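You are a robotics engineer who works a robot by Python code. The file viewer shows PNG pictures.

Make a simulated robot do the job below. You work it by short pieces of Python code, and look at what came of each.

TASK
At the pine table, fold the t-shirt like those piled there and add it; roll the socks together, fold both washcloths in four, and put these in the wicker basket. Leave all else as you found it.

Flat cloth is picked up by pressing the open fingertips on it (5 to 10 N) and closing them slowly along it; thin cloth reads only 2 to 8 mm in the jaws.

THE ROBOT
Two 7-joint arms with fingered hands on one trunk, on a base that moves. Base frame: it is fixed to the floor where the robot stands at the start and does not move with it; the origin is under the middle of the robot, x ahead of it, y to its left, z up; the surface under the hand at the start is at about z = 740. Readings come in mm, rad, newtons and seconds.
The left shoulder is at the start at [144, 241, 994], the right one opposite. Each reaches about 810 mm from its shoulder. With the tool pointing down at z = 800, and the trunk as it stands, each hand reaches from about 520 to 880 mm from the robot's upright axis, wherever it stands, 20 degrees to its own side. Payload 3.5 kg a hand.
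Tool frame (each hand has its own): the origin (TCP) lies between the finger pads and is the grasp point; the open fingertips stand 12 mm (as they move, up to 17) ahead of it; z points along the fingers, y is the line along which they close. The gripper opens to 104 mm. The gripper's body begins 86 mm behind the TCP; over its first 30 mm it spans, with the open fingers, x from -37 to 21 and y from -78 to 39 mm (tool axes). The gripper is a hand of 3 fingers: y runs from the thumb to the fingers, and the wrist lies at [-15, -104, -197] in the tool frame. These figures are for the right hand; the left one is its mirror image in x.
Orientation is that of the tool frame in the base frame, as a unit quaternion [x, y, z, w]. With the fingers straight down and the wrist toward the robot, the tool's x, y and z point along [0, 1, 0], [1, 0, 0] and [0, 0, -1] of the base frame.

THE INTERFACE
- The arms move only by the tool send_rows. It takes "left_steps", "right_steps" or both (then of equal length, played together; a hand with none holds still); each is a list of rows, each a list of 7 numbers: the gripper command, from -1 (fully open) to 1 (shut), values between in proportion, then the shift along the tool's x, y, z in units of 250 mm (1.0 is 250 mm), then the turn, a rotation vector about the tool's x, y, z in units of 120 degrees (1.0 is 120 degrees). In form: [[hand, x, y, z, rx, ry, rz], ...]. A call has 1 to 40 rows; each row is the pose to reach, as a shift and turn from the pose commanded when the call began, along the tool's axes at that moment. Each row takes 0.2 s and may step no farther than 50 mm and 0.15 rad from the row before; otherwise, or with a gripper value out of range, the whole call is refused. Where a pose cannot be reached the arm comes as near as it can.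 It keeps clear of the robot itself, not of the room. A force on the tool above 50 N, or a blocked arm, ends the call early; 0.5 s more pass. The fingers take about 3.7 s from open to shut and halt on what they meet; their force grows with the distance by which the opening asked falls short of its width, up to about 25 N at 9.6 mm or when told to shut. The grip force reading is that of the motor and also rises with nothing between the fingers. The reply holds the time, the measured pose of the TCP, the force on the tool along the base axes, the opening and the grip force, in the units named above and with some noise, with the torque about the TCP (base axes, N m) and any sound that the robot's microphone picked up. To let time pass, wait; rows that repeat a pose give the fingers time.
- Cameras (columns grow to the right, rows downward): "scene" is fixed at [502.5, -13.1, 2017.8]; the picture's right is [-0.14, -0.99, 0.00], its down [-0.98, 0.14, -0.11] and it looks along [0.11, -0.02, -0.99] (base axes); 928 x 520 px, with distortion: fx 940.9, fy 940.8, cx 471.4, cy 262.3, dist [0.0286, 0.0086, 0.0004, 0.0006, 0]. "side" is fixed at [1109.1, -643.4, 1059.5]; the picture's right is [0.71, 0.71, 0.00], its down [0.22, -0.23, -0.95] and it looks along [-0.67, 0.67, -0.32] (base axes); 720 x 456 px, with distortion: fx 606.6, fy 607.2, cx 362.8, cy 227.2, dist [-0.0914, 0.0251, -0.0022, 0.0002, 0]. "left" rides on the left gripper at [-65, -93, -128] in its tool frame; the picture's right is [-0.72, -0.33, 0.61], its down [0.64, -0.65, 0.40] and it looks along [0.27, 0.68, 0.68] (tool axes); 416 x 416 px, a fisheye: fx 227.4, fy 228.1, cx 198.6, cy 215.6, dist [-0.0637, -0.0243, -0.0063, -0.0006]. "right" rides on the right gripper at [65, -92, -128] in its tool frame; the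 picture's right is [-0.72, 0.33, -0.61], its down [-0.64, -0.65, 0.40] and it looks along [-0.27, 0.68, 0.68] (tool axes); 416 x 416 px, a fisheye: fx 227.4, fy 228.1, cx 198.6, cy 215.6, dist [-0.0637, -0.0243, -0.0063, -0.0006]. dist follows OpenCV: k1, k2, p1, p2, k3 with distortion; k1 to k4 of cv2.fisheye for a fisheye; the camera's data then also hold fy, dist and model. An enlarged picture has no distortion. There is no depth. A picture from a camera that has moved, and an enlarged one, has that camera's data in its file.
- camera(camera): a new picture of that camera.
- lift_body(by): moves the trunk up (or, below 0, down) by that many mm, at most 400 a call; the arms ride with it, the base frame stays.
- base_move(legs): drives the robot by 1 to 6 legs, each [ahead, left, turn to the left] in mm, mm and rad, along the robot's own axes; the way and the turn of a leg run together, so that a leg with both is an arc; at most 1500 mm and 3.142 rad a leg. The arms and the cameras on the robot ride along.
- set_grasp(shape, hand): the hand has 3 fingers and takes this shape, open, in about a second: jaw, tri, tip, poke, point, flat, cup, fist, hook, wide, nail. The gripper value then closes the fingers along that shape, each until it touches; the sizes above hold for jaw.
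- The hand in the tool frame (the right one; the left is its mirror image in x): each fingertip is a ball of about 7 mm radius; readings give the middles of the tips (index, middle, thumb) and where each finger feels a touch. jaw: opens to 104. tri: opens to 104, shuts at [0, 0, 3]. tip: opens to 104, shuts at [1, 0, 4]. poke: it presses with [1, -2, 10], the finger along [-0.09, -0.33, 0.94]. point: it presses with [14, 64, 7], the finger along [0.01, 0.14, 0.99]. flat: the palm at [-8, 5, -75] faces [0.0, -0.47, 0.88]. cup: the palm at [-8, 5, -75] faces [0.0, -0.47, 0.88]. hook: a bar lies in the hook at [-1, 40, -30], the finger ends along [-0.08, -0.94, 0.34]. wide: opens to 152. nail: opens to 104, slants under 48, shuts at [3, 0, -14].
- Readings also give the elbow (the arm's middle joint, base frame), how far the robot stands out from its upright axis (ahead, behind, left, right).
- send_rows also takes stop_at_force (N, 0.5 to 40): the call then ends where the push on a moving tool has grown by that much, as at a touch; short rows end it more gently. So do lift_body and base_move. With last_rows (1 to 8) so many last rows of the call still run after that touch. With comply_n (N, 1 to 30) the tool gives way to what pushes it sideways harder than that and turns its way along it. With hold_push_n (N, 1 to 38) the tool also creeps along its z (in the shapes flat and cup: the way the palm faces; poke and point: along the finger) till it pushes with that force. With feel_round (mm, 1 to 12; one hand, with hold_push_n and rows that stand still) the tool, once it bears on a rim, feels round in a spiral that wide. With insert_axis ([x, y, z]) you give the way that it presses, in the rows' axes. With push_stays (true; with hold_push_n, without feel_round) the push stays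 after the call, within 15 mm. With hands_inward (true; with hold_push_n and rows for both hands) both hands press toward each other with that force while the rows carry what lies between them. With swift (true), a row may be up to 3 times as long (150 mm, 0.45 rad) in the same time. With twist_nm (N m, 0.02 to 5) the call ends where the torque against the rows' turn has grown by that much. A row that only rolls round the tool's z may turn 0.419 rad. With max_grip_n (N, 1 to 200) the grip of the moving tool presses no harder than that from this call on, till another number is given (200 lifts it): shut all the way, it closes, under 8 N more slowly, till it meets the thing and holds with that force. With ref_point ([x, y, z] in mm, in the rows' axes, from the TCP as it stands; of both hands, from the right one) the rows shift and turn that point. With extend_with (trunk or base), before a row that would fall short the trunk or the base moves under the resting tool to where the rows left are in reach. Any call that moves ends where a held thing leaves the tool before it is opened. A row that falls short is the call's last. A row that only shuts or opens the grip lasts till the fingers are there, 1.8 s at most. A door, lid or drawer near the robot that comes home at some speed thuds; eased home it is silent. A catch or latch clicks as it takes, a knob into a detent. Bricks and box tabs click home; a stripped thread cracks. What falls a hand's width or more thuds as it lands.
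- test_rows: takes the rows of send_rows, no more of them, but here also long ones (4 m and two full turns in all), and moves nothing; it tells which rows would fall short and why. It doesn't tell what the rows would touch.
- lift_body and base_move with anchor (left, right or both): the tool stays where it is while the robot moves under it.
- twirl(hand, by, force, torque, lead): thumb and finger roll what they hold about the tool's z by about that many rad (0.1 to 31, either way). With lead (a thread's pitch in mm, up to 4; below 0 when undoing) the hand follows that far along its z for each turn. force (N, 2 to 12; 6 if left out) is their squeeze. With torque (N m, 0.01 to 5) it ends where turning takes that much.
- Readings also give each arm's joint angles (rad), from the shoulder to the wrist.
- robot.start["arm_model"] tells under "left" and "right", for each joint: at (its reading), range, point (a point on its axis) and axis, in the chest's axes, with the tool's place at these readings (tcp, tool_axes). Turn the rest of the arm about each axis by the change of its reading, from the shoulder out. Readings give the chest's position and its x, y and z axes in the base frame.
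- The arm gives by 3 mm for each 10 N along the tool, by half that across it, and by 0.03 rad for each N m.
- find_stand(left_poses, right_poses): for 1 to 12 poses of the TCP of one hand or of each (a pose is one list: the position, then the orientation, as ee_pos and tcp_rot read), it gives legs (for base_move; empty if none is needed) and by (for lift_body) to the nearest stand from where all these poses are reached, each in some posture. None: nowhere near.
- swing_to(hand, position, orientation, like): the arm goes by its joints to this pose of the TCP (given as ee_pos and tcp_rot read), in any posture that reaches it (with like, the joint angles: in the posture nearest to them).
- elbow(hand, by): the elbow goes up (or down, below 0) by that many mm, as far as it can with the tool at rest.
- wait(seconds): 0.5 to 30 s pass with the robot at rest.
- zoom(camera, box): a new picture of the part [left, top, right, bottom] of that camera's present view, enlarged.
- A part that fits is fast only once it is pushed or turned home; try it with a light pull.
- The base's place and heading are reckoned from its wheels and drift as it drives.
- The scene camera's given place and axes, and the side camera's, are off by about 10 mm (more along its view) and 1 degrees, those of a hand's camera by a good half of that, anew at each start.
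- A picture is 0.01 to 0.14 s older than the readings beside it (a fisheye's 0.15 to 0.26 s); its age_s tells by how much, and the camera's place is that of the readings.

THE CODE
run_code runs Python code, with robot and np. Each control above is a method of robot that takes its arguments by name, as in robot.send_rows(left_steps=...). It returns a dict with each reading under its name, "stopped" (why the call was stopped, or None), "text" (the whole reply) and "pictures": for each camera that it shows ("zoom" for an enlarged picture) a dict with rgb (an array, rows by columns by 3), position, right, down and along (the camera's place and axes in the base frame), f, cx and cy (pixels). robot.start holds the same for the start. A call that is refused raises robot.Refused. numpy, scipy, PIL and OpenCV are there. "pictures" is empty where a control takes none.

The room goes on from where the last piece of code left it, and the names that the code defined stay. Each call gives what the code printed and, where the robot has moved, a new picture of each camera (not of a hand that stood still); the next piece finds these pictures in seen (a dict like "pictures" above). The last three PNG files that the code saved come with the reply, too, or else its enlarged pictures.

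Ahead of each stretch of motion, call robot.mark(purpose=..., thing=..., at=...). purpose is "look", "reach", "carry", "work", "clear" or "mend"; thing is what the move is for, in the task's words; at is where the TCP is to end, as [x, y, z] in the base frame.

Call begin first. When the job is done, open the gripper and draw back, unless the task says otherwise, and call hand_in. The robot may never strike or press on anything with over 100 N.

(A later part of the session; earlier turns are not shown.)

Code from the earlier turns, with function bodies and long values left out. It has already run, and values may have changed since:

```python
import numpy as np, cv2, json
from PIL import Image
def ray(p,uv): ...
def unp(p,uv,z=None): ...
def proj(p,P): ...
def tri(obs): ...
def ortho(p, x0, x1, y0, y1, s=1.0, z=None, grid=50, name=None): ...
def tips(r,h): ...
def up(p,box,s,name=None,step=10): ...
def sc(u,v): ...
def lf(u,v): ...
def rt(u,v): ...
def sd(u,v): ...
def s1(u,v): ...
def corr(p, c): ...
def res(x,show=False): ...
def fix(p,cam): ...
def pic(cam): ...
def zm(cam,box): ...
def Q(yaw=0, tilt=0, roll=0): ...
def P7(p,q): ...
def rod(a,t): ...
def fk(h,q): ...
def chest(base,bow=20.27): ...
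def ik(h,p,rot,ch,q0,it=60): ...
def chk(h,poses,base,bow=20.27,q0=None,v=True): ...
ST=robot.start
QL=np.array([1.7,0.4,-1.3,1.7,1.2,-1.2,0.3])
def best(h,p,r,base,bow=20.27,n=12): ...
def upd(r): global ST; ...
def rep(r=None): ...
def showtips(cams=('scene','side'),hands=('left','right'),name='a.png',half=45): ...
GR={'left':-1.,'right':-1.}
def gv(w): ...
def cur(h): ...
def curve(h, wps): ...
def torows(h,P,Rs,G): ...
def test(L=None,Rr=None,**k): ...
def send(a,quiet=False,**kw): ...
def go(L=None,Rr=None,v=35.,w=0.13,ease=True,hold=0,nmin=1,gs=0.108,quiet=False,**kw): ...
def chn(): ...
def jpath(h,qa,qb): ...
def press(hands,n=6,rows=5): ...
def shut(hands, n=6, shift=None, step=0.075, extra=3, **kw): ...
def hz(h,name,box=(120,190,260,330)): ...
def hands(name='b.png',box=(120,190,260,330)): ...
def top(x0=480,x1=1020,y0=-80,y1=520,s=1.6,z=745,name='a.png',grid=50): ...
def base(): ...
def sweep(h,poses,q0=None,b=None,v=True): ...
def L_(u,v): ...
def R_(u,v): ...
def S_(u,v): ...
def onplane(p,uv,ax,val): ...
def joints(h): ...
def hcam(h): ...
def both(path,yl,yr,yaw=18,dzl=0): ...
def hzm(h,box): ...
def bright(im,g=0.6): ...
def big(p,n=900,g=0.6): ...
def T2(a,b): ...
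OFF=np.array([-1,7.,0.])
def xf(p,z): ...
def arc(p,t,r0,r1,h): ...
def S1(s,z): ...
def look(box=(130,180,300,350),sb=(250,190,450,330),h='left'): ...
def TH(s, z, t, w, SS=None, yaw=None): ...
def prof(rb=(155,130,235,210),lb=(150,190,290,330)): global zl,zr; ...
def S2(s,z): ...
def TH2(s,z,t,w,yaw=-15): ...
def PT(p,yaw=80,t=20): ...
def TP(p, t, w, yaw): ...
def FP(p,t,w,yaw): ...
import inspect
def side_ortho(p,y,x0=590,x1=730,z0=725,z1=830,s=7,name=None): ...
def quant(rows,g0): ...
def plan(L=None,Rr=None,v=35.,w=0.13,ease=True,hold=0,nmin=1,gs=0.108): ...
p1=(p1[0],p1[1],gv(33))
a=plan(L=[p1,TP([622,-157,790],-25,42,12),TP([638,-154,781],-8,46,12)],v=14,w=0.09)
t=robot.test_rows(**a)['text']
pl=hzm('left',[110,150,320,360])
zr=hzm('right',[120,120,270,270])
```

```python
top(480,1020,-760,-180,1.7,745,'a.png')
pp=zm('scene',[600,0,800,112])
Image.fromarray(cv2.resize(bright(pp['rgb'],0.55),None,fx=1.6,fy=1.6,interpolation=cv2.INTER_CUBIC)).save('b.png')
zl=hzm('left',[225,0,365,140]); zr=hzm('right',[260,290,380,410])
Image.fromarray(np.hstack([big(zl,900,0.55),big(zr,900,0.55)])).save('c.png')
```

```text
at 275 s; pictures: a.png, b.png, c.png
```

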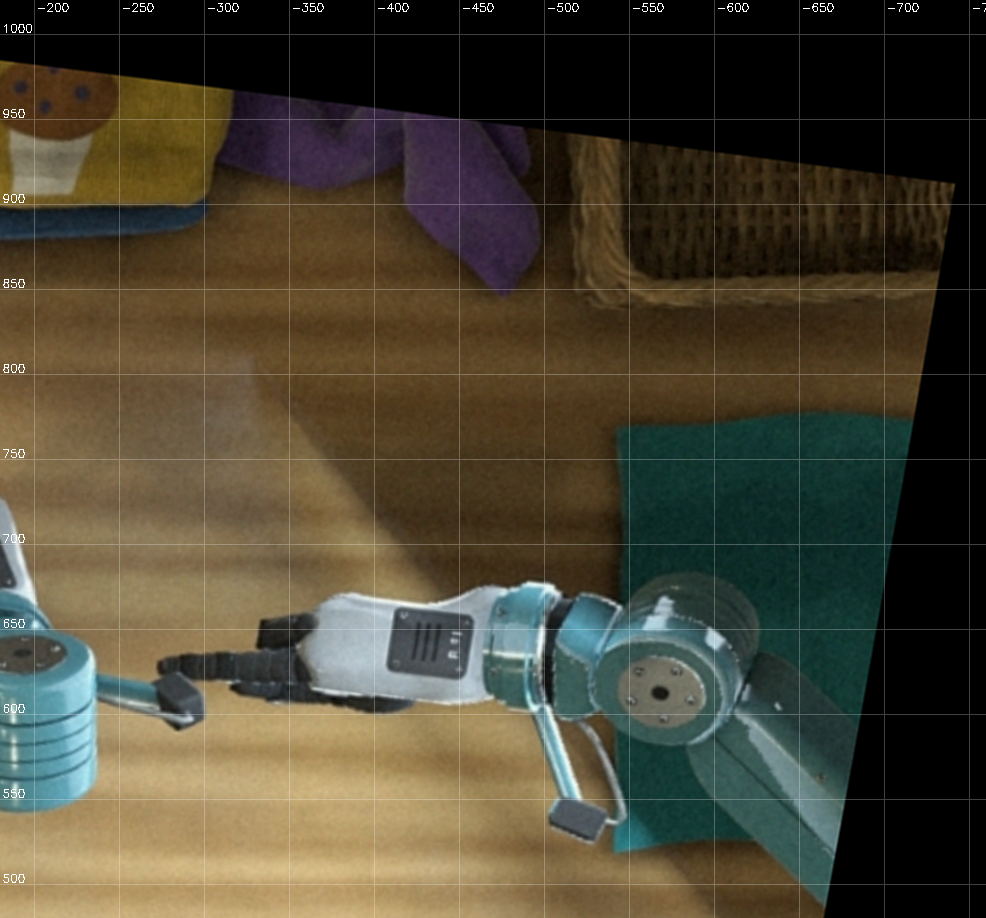

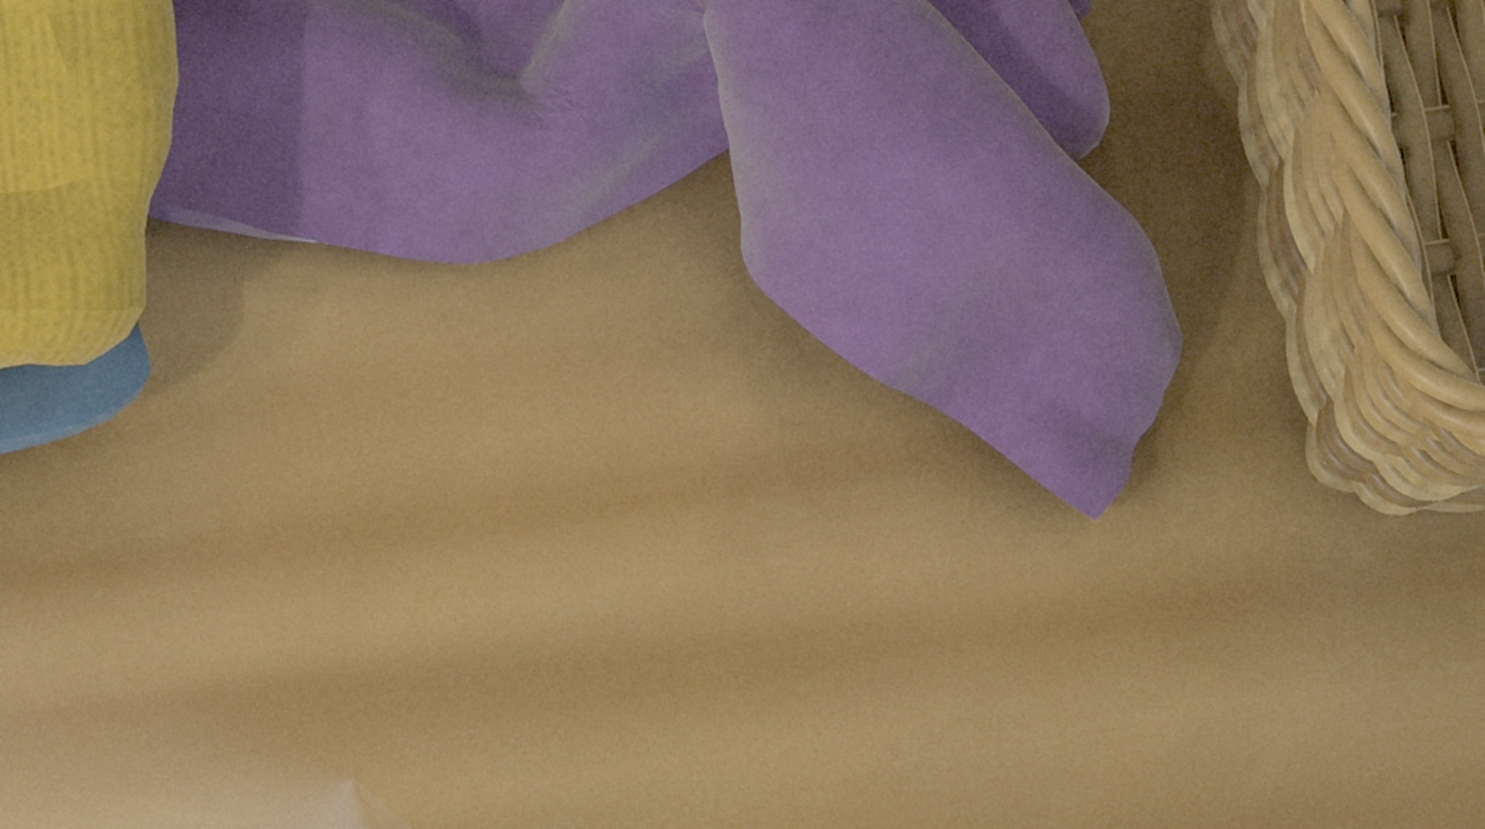

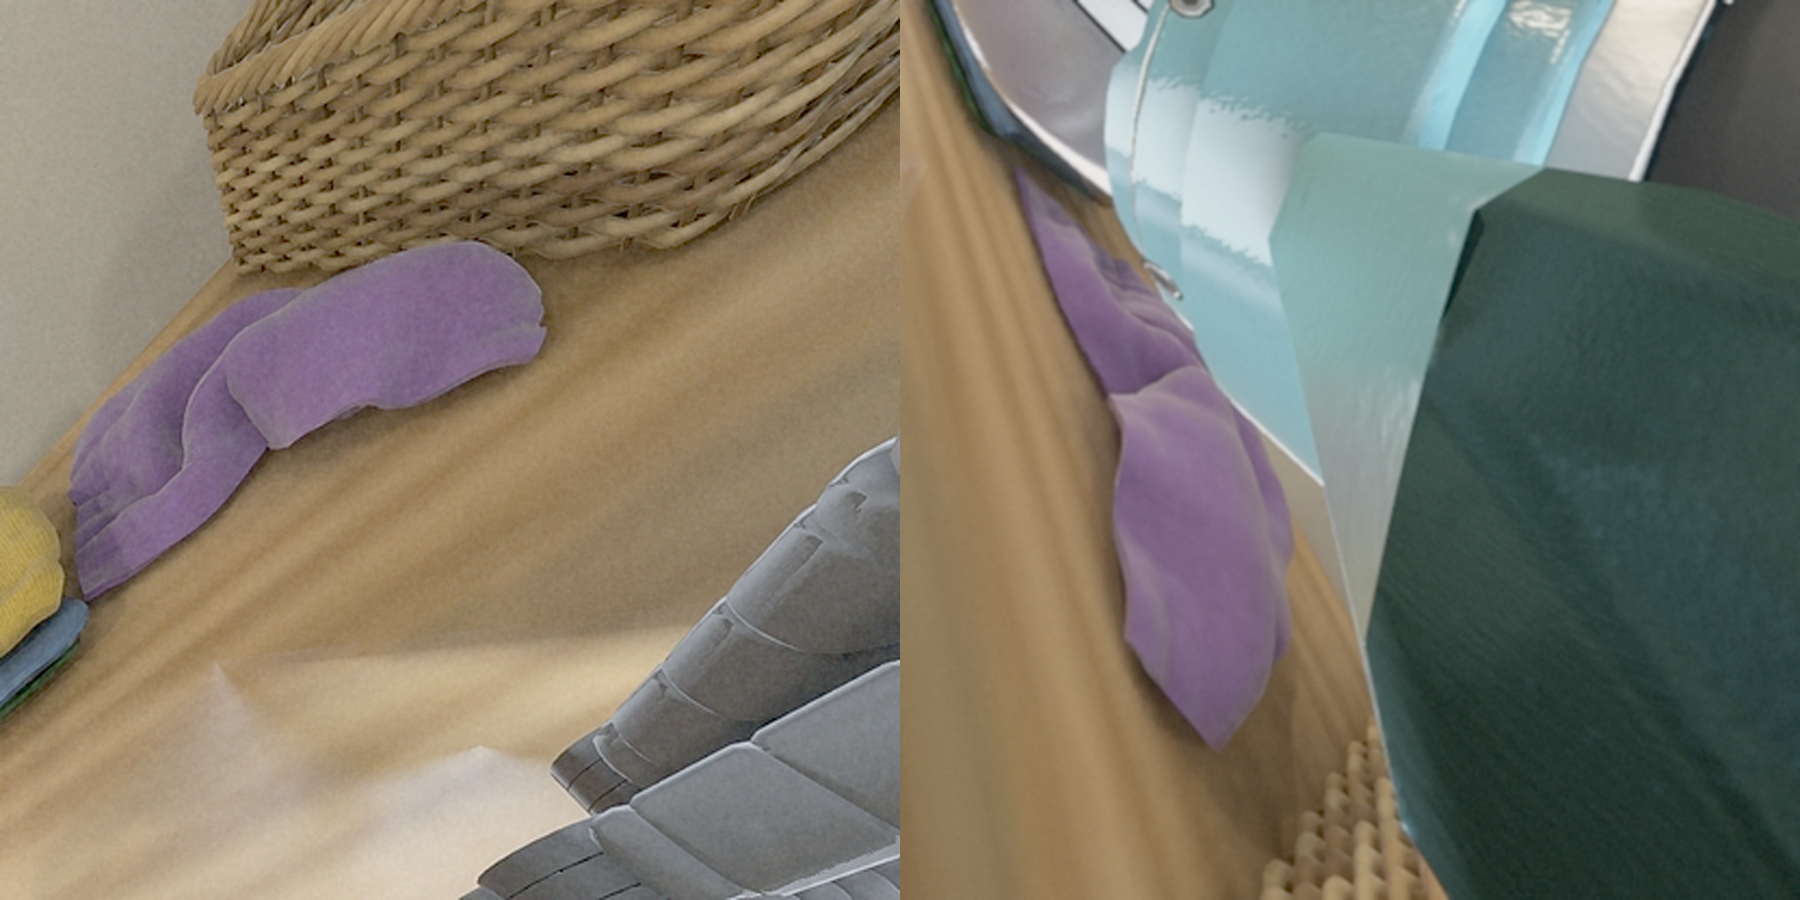

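```python
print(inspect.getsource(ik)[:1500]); print(QL, QR if 'QR' in globals() else None)
for b in ([70,-310,0],[110,-310,0]):
    print('BASE',b)
    q=sweep('right',[(np.array([700,-450,850.]),Q(40,5),'mid'),(np.array([875,-469,753.]),Q(15,0),'B'),(np.array([875,-469,753.]),Q(15,10),'B10'),(np.array([680,-480,800.]),Q(12,0),'drag'),(np.array([720,-475,1000.]),Q(12,20),'hang'),(np.array([570,-475,765.]),Q(12,10),'near'),(np.array([790,-475,765.]),Q(12,-25),'far')],b=b)
    q=sweep('left',[(np.array([760,-310,753.]),Q(-15,0),'A'),(np.array([720,-255,1000.]),Q(-12,20),'hang'),(np.array([570,-255,765.]),Q(-12,10),'near'),(np.array([790,-255,765.]),Q(-12,-25),'far')],b=b)
    q=sweep('right',[(np.array([750,-570,753.]),Q(90,0),'g pinch'),(np.array([750,-410,860.]),Q(90,0),'g up'),(np.array([750,-535,765.]),Q(90,25),'g land')],b=b)
    q=sweep('left',[(np.array([600,-400,800.]),Q(-45,0),'mid'),(np.array([540,-570,753.]),Q(-90,0),'g pinch'),(np.array([540,-410,860.]),Q(-90,0),'g up'),(np.array([540,-535,765.]),Q(-90,-25),'g land')],b=b)
```

```text
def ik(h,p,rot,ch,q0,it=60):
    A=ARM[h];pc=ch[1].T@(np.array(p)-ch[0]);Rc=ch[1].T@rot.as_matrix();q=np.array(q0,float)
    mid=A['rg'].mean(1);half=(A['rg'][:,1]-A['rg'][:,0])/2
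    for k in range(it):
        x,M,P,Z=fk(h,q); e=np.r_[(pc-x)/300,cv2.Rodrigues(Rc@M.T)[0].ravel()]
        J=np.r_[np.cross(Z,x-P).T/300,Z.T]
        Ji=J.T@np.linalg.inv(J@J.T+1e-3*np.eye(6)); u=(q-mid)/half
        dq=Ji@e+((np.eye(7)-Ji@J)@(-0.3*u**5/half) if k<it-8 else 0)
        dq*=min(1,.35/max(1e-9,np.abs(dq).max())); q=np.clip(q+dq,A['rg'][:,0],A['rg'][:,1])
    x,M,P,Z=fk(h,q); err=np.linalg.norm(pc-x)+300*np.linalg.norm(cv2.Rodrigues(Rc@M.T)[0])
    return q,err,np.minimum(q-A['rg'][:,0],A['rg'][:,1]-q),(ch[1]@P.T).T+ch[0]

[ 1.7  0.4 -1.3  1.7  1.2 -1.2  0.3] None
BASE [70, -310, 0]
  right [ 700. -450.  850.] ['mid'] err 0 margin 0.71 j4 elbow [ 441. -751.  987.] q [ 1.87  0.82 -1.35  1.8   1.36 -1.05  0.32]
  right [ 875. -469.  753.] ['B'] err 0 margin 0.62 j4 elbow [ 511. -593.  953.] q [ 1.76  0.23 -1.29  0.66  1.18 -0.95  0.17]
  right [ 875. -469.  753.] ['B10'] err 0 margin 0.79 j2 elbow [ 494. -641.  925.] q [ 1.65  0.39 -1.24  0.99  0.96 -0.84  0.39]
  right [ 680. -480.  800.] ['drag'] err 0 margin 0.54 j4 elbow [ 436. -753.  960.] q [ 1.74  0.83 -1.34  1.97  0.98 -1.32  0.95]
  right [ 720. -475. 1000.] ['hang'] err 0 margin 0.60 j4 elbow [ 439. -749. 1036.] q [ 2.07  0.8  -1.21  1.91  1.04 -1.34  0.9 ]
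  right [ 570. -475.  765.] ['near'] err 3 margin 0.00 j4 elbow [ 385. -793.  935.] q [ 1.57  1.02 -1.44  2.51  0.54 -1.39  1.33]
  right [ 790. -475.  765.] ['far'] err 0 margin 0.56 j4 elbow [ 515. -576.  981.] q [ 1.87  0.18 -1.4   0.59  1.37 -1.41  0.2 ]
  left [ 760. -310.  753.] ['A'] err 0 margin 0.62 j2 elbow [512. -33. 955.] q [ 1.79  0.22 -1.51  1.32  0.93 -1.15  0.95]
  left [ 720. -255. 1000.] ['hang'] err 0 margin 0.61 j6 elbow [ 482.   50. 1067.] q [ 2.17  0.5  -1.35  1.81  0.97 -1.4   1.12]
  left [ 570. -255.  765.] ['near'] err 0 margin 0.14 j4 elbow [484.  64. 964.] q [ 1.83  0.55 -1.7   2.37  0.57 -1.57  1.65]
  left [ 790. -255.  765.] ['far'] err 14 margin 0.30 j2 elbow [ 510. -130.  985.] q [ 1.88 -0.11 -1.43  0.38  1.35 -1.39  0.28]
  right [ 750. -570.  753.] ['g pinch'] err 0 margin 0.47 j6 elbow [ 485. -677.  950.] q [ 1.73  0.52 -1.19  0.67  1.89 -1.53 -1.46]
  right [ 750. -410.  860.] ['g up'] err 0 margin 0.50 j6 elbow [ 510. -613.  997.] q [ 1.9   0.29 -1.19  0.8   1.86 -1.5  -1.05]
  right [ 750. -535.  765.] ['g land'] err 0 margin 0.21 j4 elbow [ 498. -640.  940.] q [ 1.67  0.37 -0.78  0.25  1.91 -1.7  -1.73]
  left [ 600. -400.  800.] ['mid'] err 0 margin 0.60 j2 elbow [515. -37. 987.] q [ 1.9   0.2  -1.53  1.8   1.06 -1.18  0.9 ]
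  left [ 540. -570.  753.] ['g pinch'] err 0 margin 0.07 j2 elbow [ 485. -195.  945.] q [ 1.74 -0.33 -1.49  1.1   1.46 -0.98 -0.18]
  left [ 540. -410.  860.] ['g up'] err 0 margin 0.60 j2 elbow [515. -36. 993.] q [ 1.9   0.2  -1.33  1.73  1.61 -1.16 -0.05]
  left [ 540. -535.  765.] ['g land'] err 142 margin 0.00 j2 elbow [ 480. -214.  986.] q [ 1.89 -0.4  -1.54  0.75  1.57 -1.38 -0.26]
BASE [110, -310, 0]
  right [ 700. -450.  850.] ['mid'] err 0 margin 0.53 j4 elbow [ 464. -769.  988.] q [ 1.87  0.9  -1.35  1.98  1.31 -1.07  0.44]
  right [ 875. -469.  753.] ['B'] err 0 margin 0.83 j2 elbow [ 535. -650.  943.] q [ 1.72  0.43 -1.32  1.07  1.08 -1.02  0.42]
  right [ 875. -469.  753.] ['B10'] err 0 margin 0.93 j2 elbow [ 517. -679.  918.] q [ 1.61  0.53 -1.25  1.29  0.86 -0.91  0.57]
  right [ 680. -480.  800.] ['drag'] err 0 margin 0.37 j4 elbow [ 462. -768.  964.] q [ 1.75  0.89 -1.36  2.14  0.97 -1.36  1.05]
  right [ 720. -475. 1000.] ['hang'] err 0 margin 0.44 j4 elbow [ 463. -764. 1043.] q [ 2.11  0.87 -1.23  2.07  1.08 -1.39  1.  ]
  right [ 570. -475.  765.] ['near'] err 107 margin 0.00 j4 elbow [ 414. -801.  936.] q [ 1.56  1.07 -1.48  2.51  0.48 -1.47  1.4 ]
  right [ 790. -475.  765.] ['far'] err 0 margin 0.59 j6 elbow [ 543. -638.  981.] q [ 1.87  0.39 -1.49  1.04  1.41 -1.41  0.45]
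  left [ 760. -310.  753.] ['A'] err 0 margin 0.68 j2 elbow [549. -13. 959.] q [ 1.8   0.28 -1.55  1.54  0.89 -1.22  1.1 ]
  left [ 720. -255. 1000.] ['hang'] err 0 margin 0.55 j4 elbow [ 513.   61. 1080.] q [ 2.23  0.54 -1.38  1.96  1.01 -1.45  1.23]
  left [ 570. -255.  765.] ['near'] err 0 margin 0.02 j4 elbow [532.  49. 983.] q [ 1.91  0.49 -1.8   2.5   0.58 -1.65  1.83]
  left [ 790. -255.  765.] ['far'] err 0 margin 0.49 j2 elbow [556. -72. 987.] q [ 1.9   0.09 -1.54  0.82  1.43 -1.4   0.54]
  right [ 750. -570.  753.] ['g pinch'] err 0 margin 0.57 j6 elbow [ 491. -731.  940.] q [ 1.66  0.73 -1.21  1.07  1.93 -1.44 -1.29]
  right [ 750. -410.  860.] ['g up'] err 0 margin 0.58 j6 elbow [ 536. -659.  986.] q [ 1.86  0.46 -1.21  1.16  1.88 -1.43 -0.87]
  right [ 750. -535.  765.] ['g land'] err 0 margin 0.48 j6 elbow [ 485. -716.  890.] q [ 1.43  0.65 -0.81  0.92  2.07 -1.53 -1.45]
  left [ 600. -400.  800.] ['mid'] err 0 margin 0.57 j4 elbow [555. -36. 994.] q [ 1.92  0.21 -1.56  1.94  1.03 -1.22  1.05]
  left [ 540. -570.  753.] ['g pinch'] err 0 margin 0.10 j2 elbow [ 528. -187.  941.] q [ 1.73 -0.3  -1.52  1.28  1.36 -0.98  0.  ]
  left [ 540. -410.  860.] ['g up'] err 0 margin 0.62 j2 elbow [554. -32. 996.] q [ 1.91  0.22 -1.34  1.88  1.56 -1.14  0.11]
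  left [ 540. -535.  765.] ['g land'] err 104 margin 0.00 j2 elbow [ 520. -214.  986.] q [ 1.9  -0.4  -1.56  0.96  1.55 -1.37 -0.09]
at 275 s; pictures: none, as the robot has not moved
```

```python
robot.mark(purpose='reach',thing='purple washcloth',at=[790,-470,850])
a=plan(L=[([660,-152,835],Q(5,-3),gv(40)),([665,-150,860],Q(-15,0),gv(32))],Rr=[([650,-335,830],Q(68,15),-1),([750,-375,860],Q(18,5),-1)],v=35,w=0.14)
t=robot.test_rows(**a)['text']; print(t[:100])
if 'every row' in t:
    send(a,quiet=True)
    upd(robot.base_move(legs=[[10,-97,0]]))
    upd(robot.set_grasp(shape='jaw',hand='right')); GR['right']=-1
    rep(); print(ST['text'][-300:])
    showtips()
```

```text
every row is in reach
left fingertips at the last pose, as now bent (base frame): [[693.0, -170.0, 8
t 279.6 stopped None base [79.7, -295.9, -0.001] chest [207.7, -297.6, 1001.3]
  left [676.0, -253.4, 859.8] w 32.3 gf 0.1 F [-0.3, -0.3, -0.2] q [ 2.13  0.49 -1.61  1.88  1.17 -1.31  1.21] elb [502.0, 58.0, 1051.0]
  right [760.5, -478.4, 860.7] w 93.5 gf 0.1 F [0.0, 0.2, -0.8] q [ 2.03  0.79 -1.54  1.7   1.22 -1.06  0.69] elb [457.0, -733.0, 1020.0]
.689]
right_elbow: [457.0, -733.0, 1020.0]
trunk travel left (down, up): [-95.0, 659.0]
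robot x, y, heading: [79.7, -295.9, -0.001]
stands out: [750.0, 240.0, 410.0, 500.0]
chest position: [207.7, -297.6, 1001.3]
chest axes: [[0.9384, -0.0022, -0.3456], [0.0023, 1.0, 0.0], [0.3456, -0.0008, 0.9384]]
scene left mm/px 0.282
scene right mm/px 0.285
side left mm/px 0.196
side right mm/px 0.132
at 282 s; pictures: scene, right, left, side, a.png
```

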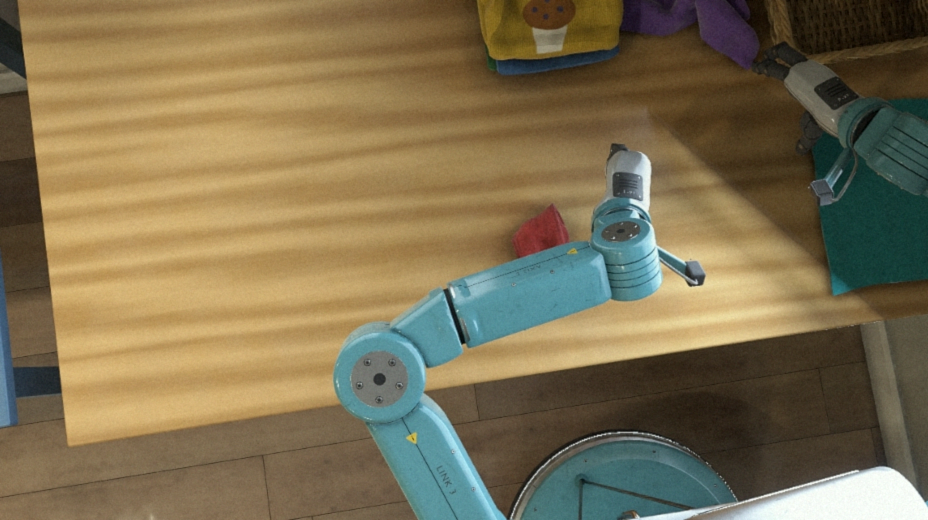

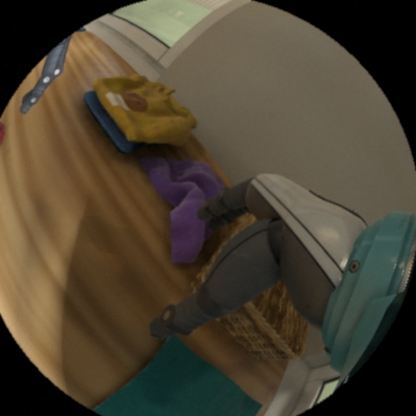

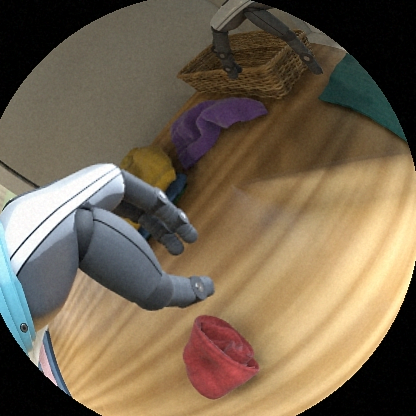

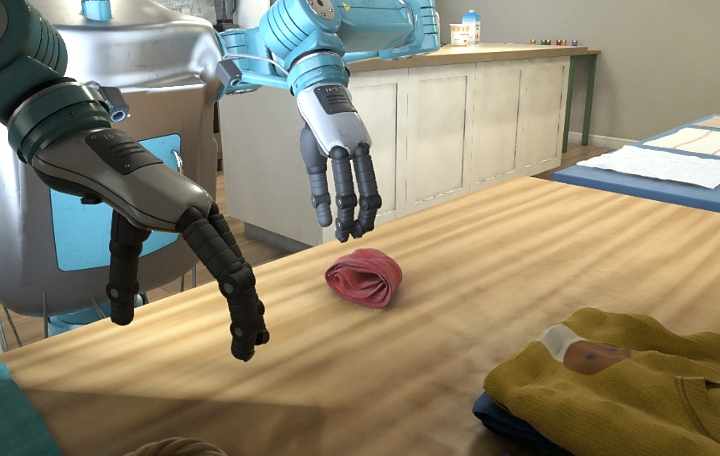

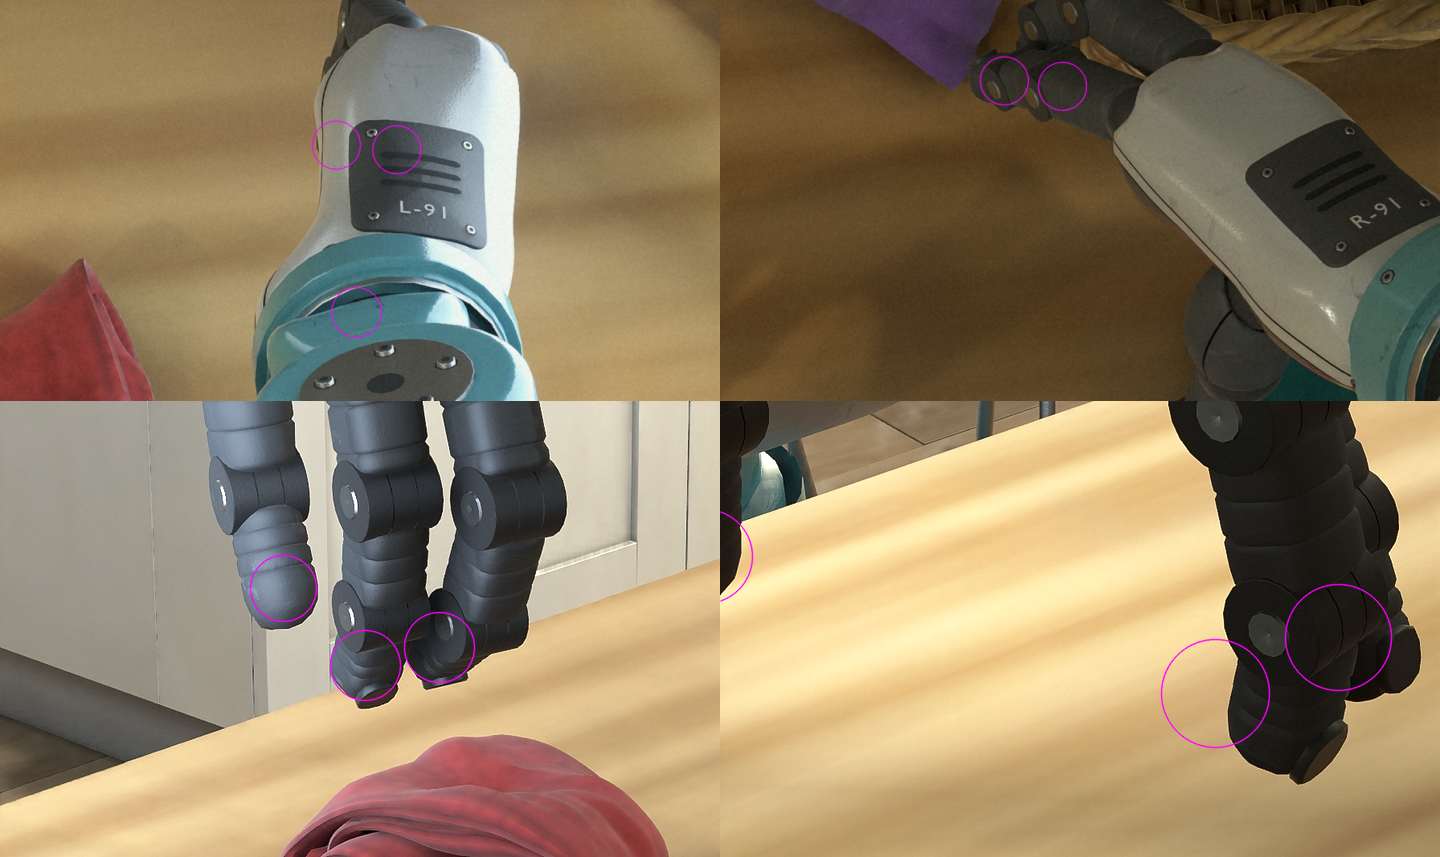

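```python
zr=hzm('right',[125,140,255,270]); zl=hzm('left',[160,75,280,195]); pp=zm('scene',[600,0,800,112])
Image.fromarray(np.hstack([big(zl,900,0.55),big(zr,900,0.5)])).save('a.png')
pr=hcam('right'); ortho(pr,480,1180,-960,-280,1.4,742,50,'b.png');
```

```text
at 287 s; pictures: a.png, b.png
```

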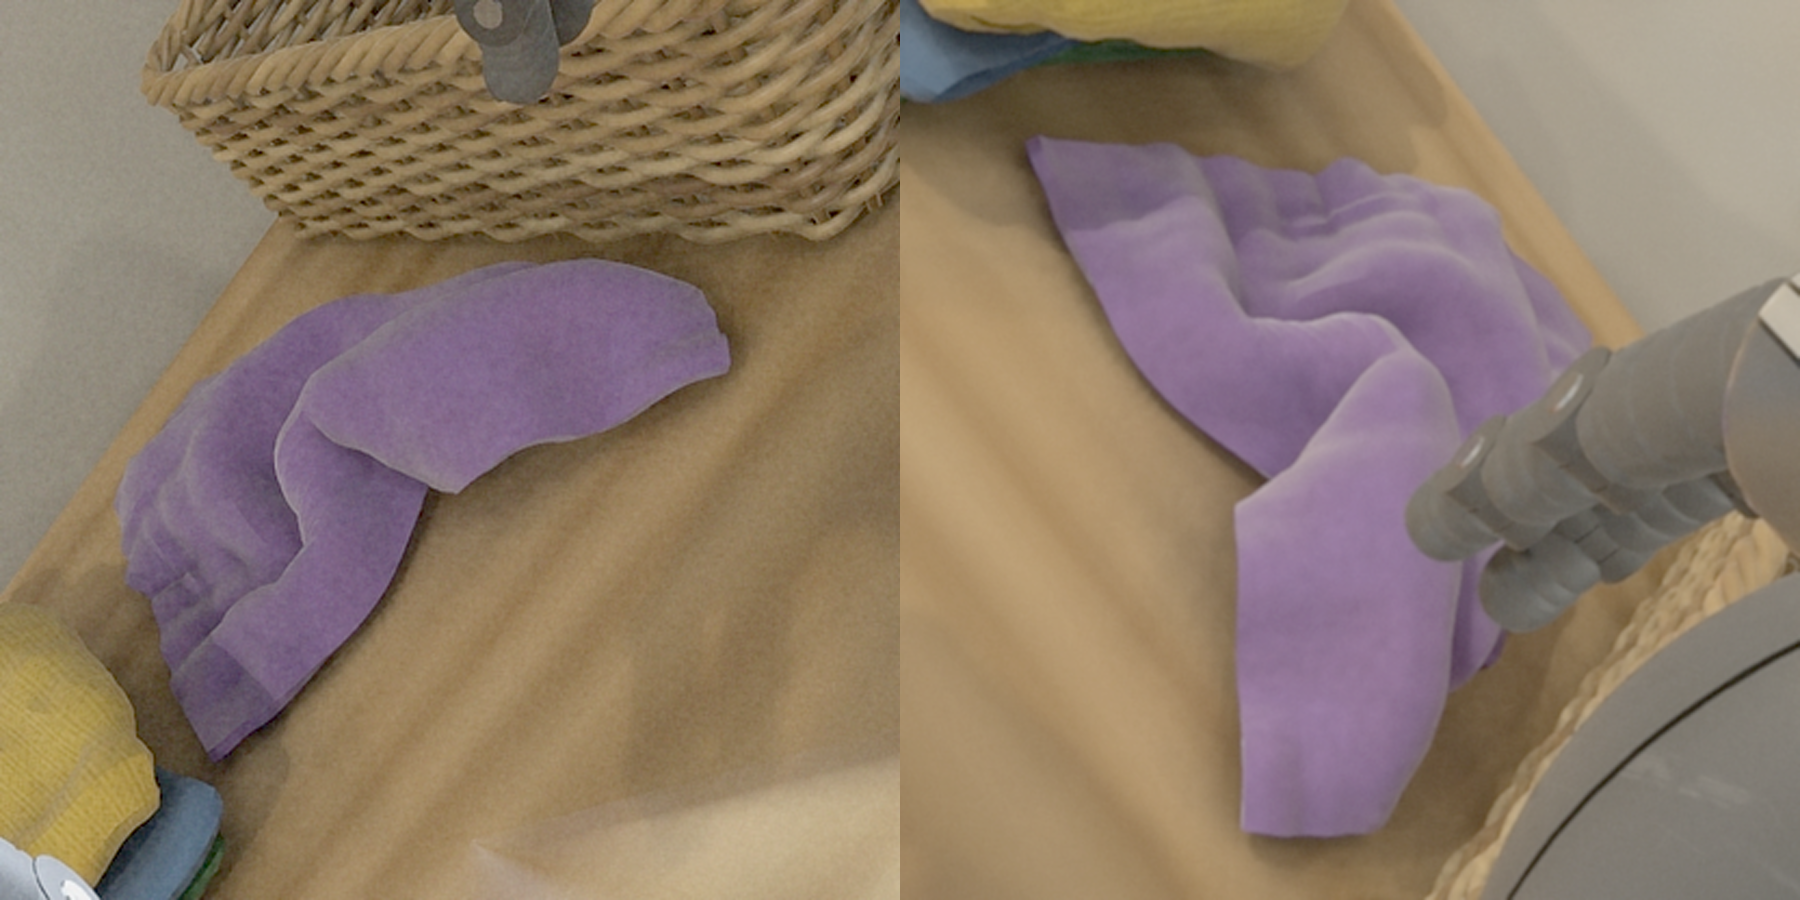

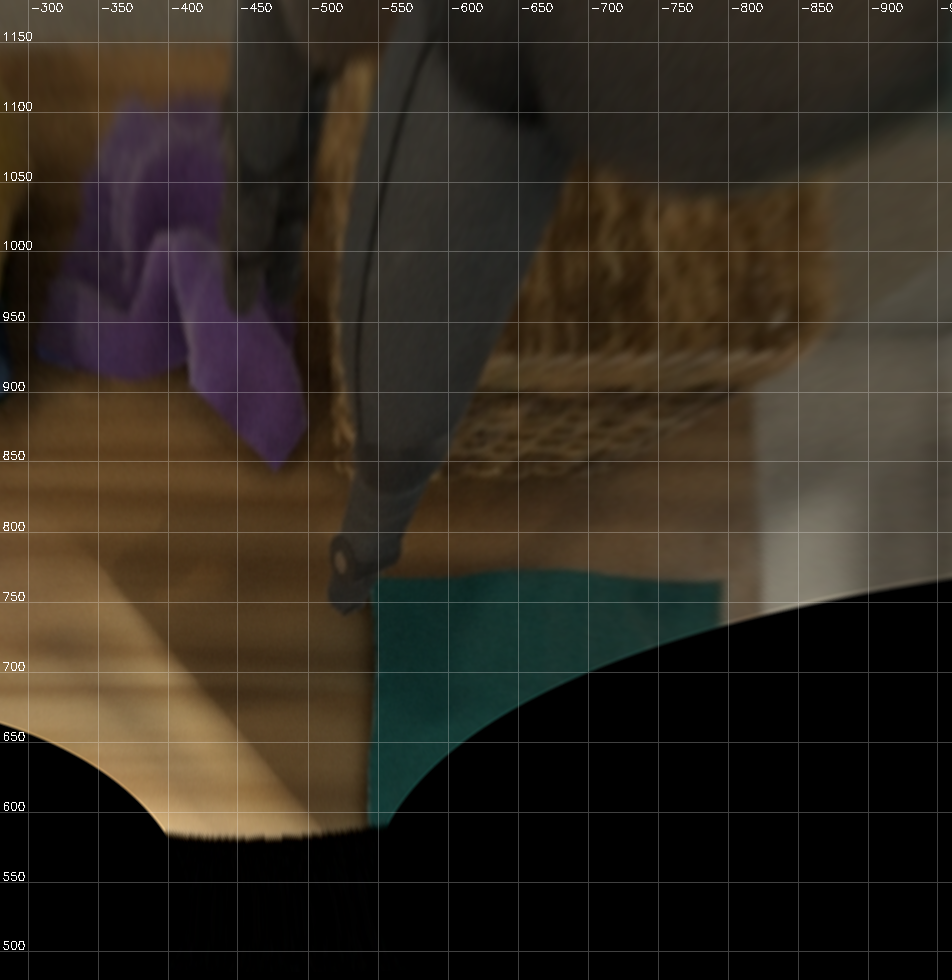

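```python
k=416/900
print('B',tri([(zl,np.array([730,372])*k),(zr,np.array([343,832])*k),(pp,np.array([1095,517])/1.6)]))
print('kink',tri([(zl,np.array([457,492])*k),(zr,np.array([336,511])*k),(pp,np.array([748,272])/1.6)]))
print('A',tri([(zl,np.array([213,760])*k),(zr,np.array([127,150])*k)]))
print('Bright',tri([(zl,np.array([700,290])*k),(zr,np.array([487,828])*k),(pp,np.array([1180,350])/1.6)]))
print('top',tri([(zl,np.array([312,378])*k),(zr,np.array([505,350])*k)]))
print(unp(pp,np.array([1095,517])/1.6,745),unp(zr,np.array([343,832])*k,745),unp(zl,np.array([730,372])*k,745))
```

```text
B (array([ 847.071, -479.384,  736.999]), [1.1, 0.9, 0.3])
kink (array([ 900.08 , -418.182,  746.969]), [0.5, 0.6, 0.6])
A (array([ 928.504, -307.608,  740.001]), [0.1, 0.1])
Bright (array([ 876.397, -500.878,  741.534]), [2.3, 2.5, 1.9])
top (array([ 927.463, -413.582,  796.362]), [0.9, 0.9])
[[ 845.062 -476.256  745.   ]] [[ 841.475 -477.904  745.   ]] [[ 836.717 -473.596  745.   ]]
at 287 s; pictures: none, as the robot has not moved
```

```python
robot.mark(purpose='reach',thing='purple washcloth',at=[880,-474,756])
a=plan(Rr=[([845,-472,830],Q(12,3),gv(50)),([878,-474,795],Q(9,2),gv(33)),([880,-474,766],Q(9,2),gv(33))],v=25)
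t=robot.test_rows(**a)['text']; print(t[:100])
if 'every row' in t:
    send(a)
    print(tips(ST,'right')+OFF)
    zr=hzm('right',[130,190,270,330]); zl=hzm('left',[180,60,300,180])
    Image.fromarray(np.hstack([big(zl,800,0.55),big(zr,800,0.5)])).save('a.png')
```

```text
every row is in reach
right fingertips at the last pose, as now bent (base frame): [[936.0, -466.0, 
t 290.8 stopped None base [79.7, -295.9, -0.001] chest [207.5, -297.6, 1001.2]
  left [675.9, -253.4, 860.0] w 32.3 gf 0.2 F [-0.2, -0.4, -0.2] q [ 2.13  0.49 -1.61  1.88  1.17 -1.31  1.21] elb [502.0, 58.0, 1051.0]
  right [880.8, -480.7, 767.2] w 31.1 gf 0.0 F [-0.8, 0.1, 1.5] q [ 1.86  0.38 -1.57  0.88  1.27 -0.88  0.44] elb [516.0, -623.0, 977.0]
  >> right joints allow a turn about the tool's z of: [0.873, -0.524]
[[ 901.289 -464.238  763.874]
 [ 904.251 -479.964  763.316]
 [ 855.652 -477.786  763.489]]
at 291 s; pictures: scene, right, side, a.png
```

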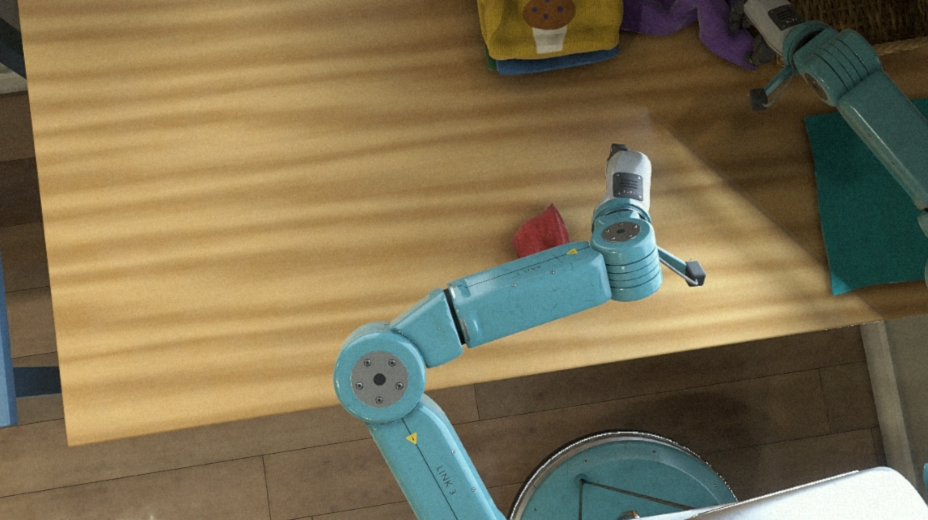

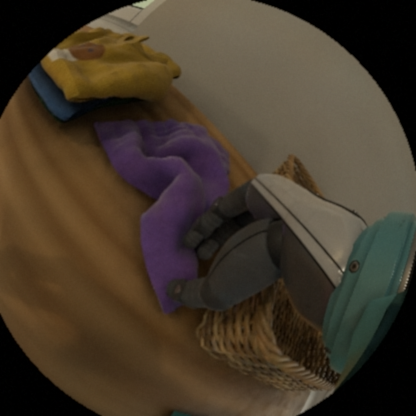

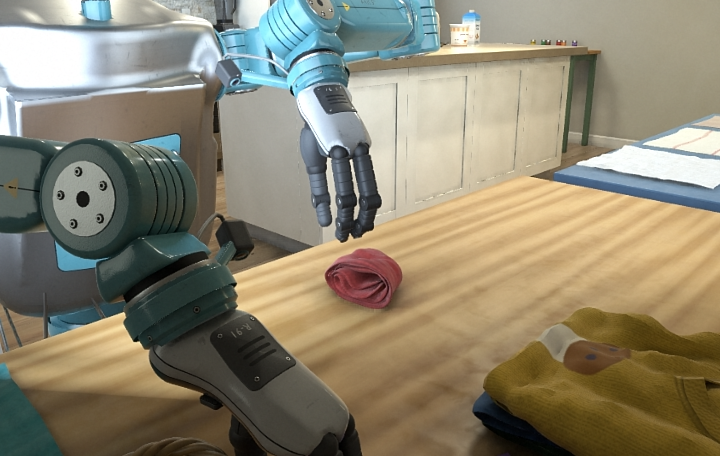

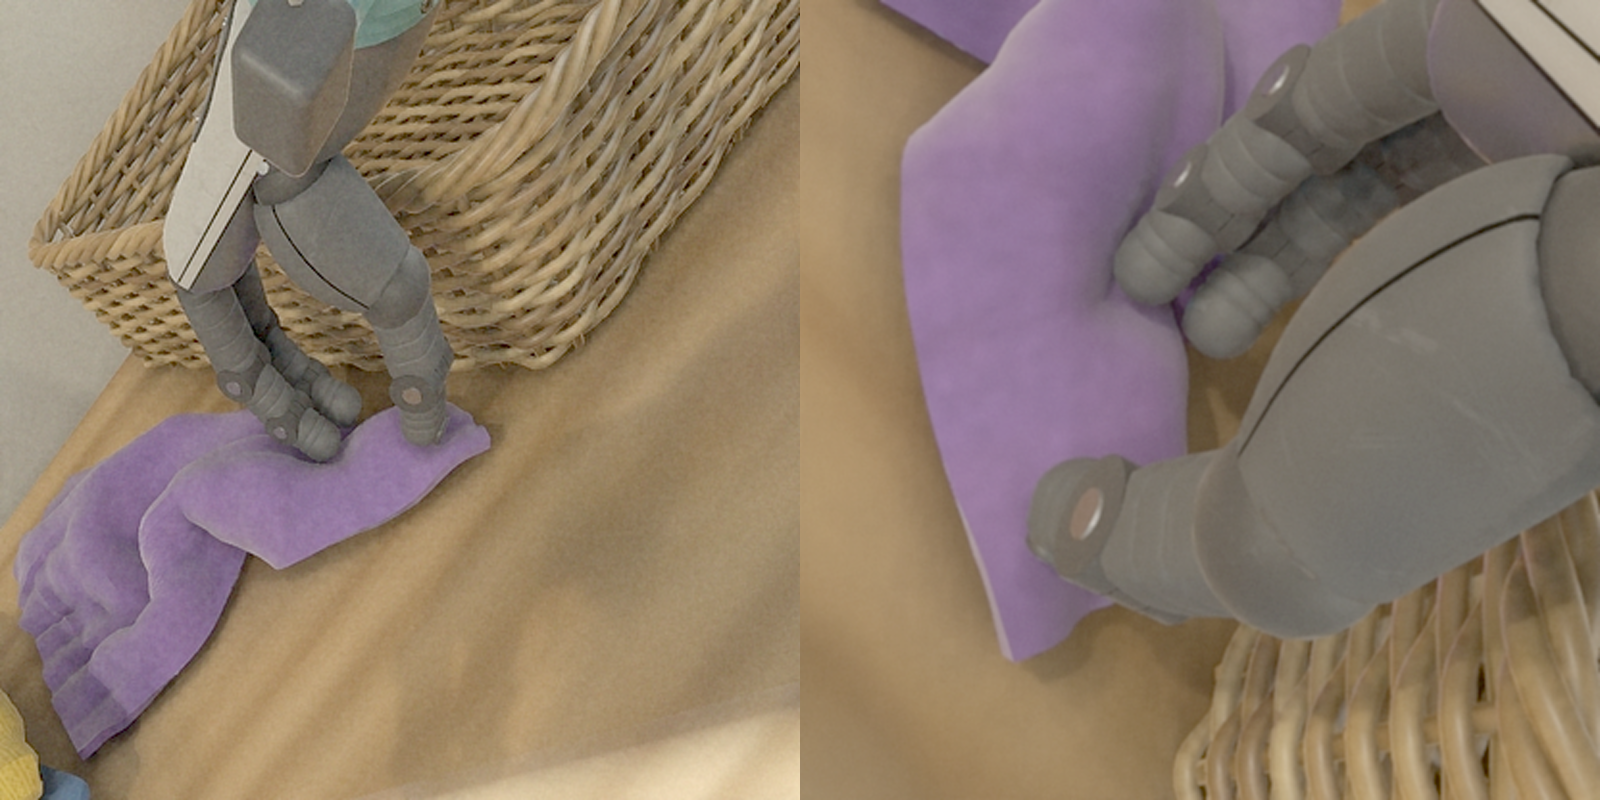

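```python
ortho(zr,820,960,-520,-390,6,752,20,'a.png'); i1=np.array(Image.open('a.png')); ortho(zl,820,960,-520,-390,6,752,20,'a.png'); i2=np.array(Image.open('a.png'))
Image.fromarray(np.hstack([bright(i1,0.7),bright(i2,0.7)])).save('a.png')
k=416/800
print('B',tri([(zl,np.array([489,447])*k),(zr,np.array([214,660])*k)]),'kink',tri([(zl,np.array([280,568])*k),(zr,np.array([110,138])*k)]))
```

```text
B (array([ 845.512, -490.81 ,  736.625]), [0.8, 0.8]) kink (array([ 899.897, -419.973,  739.717]), [0.4, 0.4])
at 291 s; pictures: a.png
```

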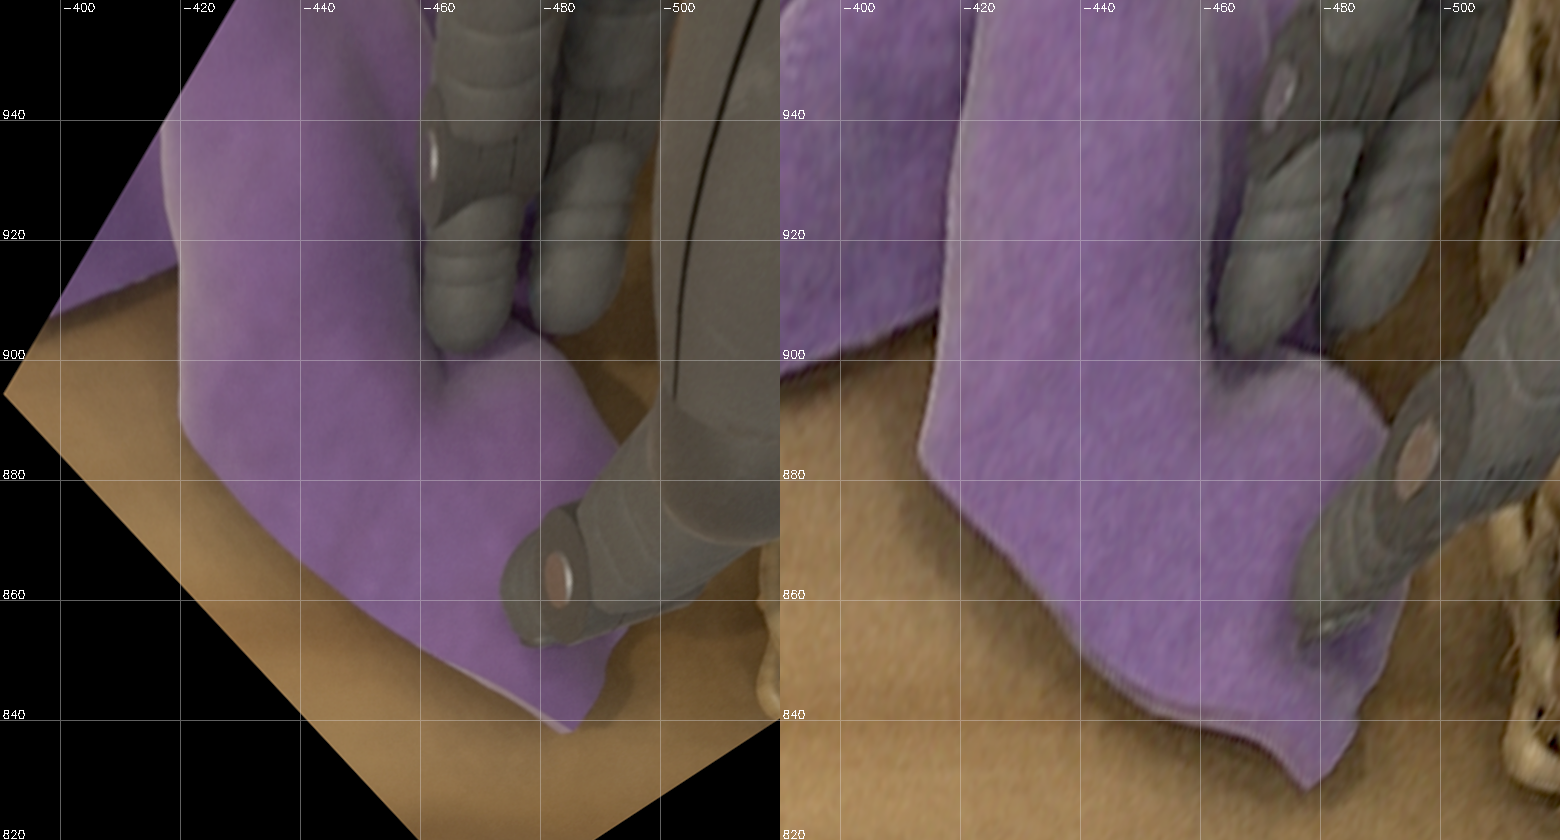

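```python
go(Rr=[([879,-474,757],Q(14,2),GR['right'])],v=8,quiet=True)
press(['right'],n=5)
shut(['right'],n=5,shift={'right':-12},extra=4)
zr=hzm('right',[130,190,270,330]); zl=hzm('left',[180,60,300,180])
Image.fromarray(np.hstack([big(zl,800,0.55),big(zr,800,0.5)])).save('a.png')
```

```text
t 292.9 stopped None base [79.7, -295.9, -0.001] chest [207.2, -297.6, 1001.2]
  left [675.6, -253.4, 860.1] w 32.3 gf 0.0 F [-0.2, -0.4, -0.2] q [ 2.13  0.49 -1.61  1.88  1.17 -1.31  1.21] elb [502.0, 58.0, 1050.0]
  right [880.5, -481.9, 762.6] w 31.7 gf 0.1 F [-0.2, -1.1, 5.6] q [ 1.84  0.39 -1.54  0.86  1.32 -0.86  0.31] elb [515.0, -626.0, 971.0]
  >> right joints allow a turn about the tool's z of: [1.047, -0.349]
t 296.0 stopped None base [79.6, -295.9, -0.001] chest [207.4, -297.5, 1001.2]
  left [675.7, -253.3, 860.1] w 32.3 gf 0.1 F [-0.3, -0.5, -0.3] q [ 2.13  0.49 -1.61  1.88  1.17 -1.31  1.21] elb [502.0, 58.0, 1051.0]
  right [868.5, -484.2, 757.6] w 2.1 gf 24.8 F [-0.8, 1.3, 3.5] q [ 1.84  0.44 -1.56  0.97  1.28 -0.86  0.38] elb [510.0, -641.0, 970.0]
  >> right joints allow a turn about the tool's z of: [1.222, -0.524]
at 296 s; pictures: scene, right, side, a.png
```

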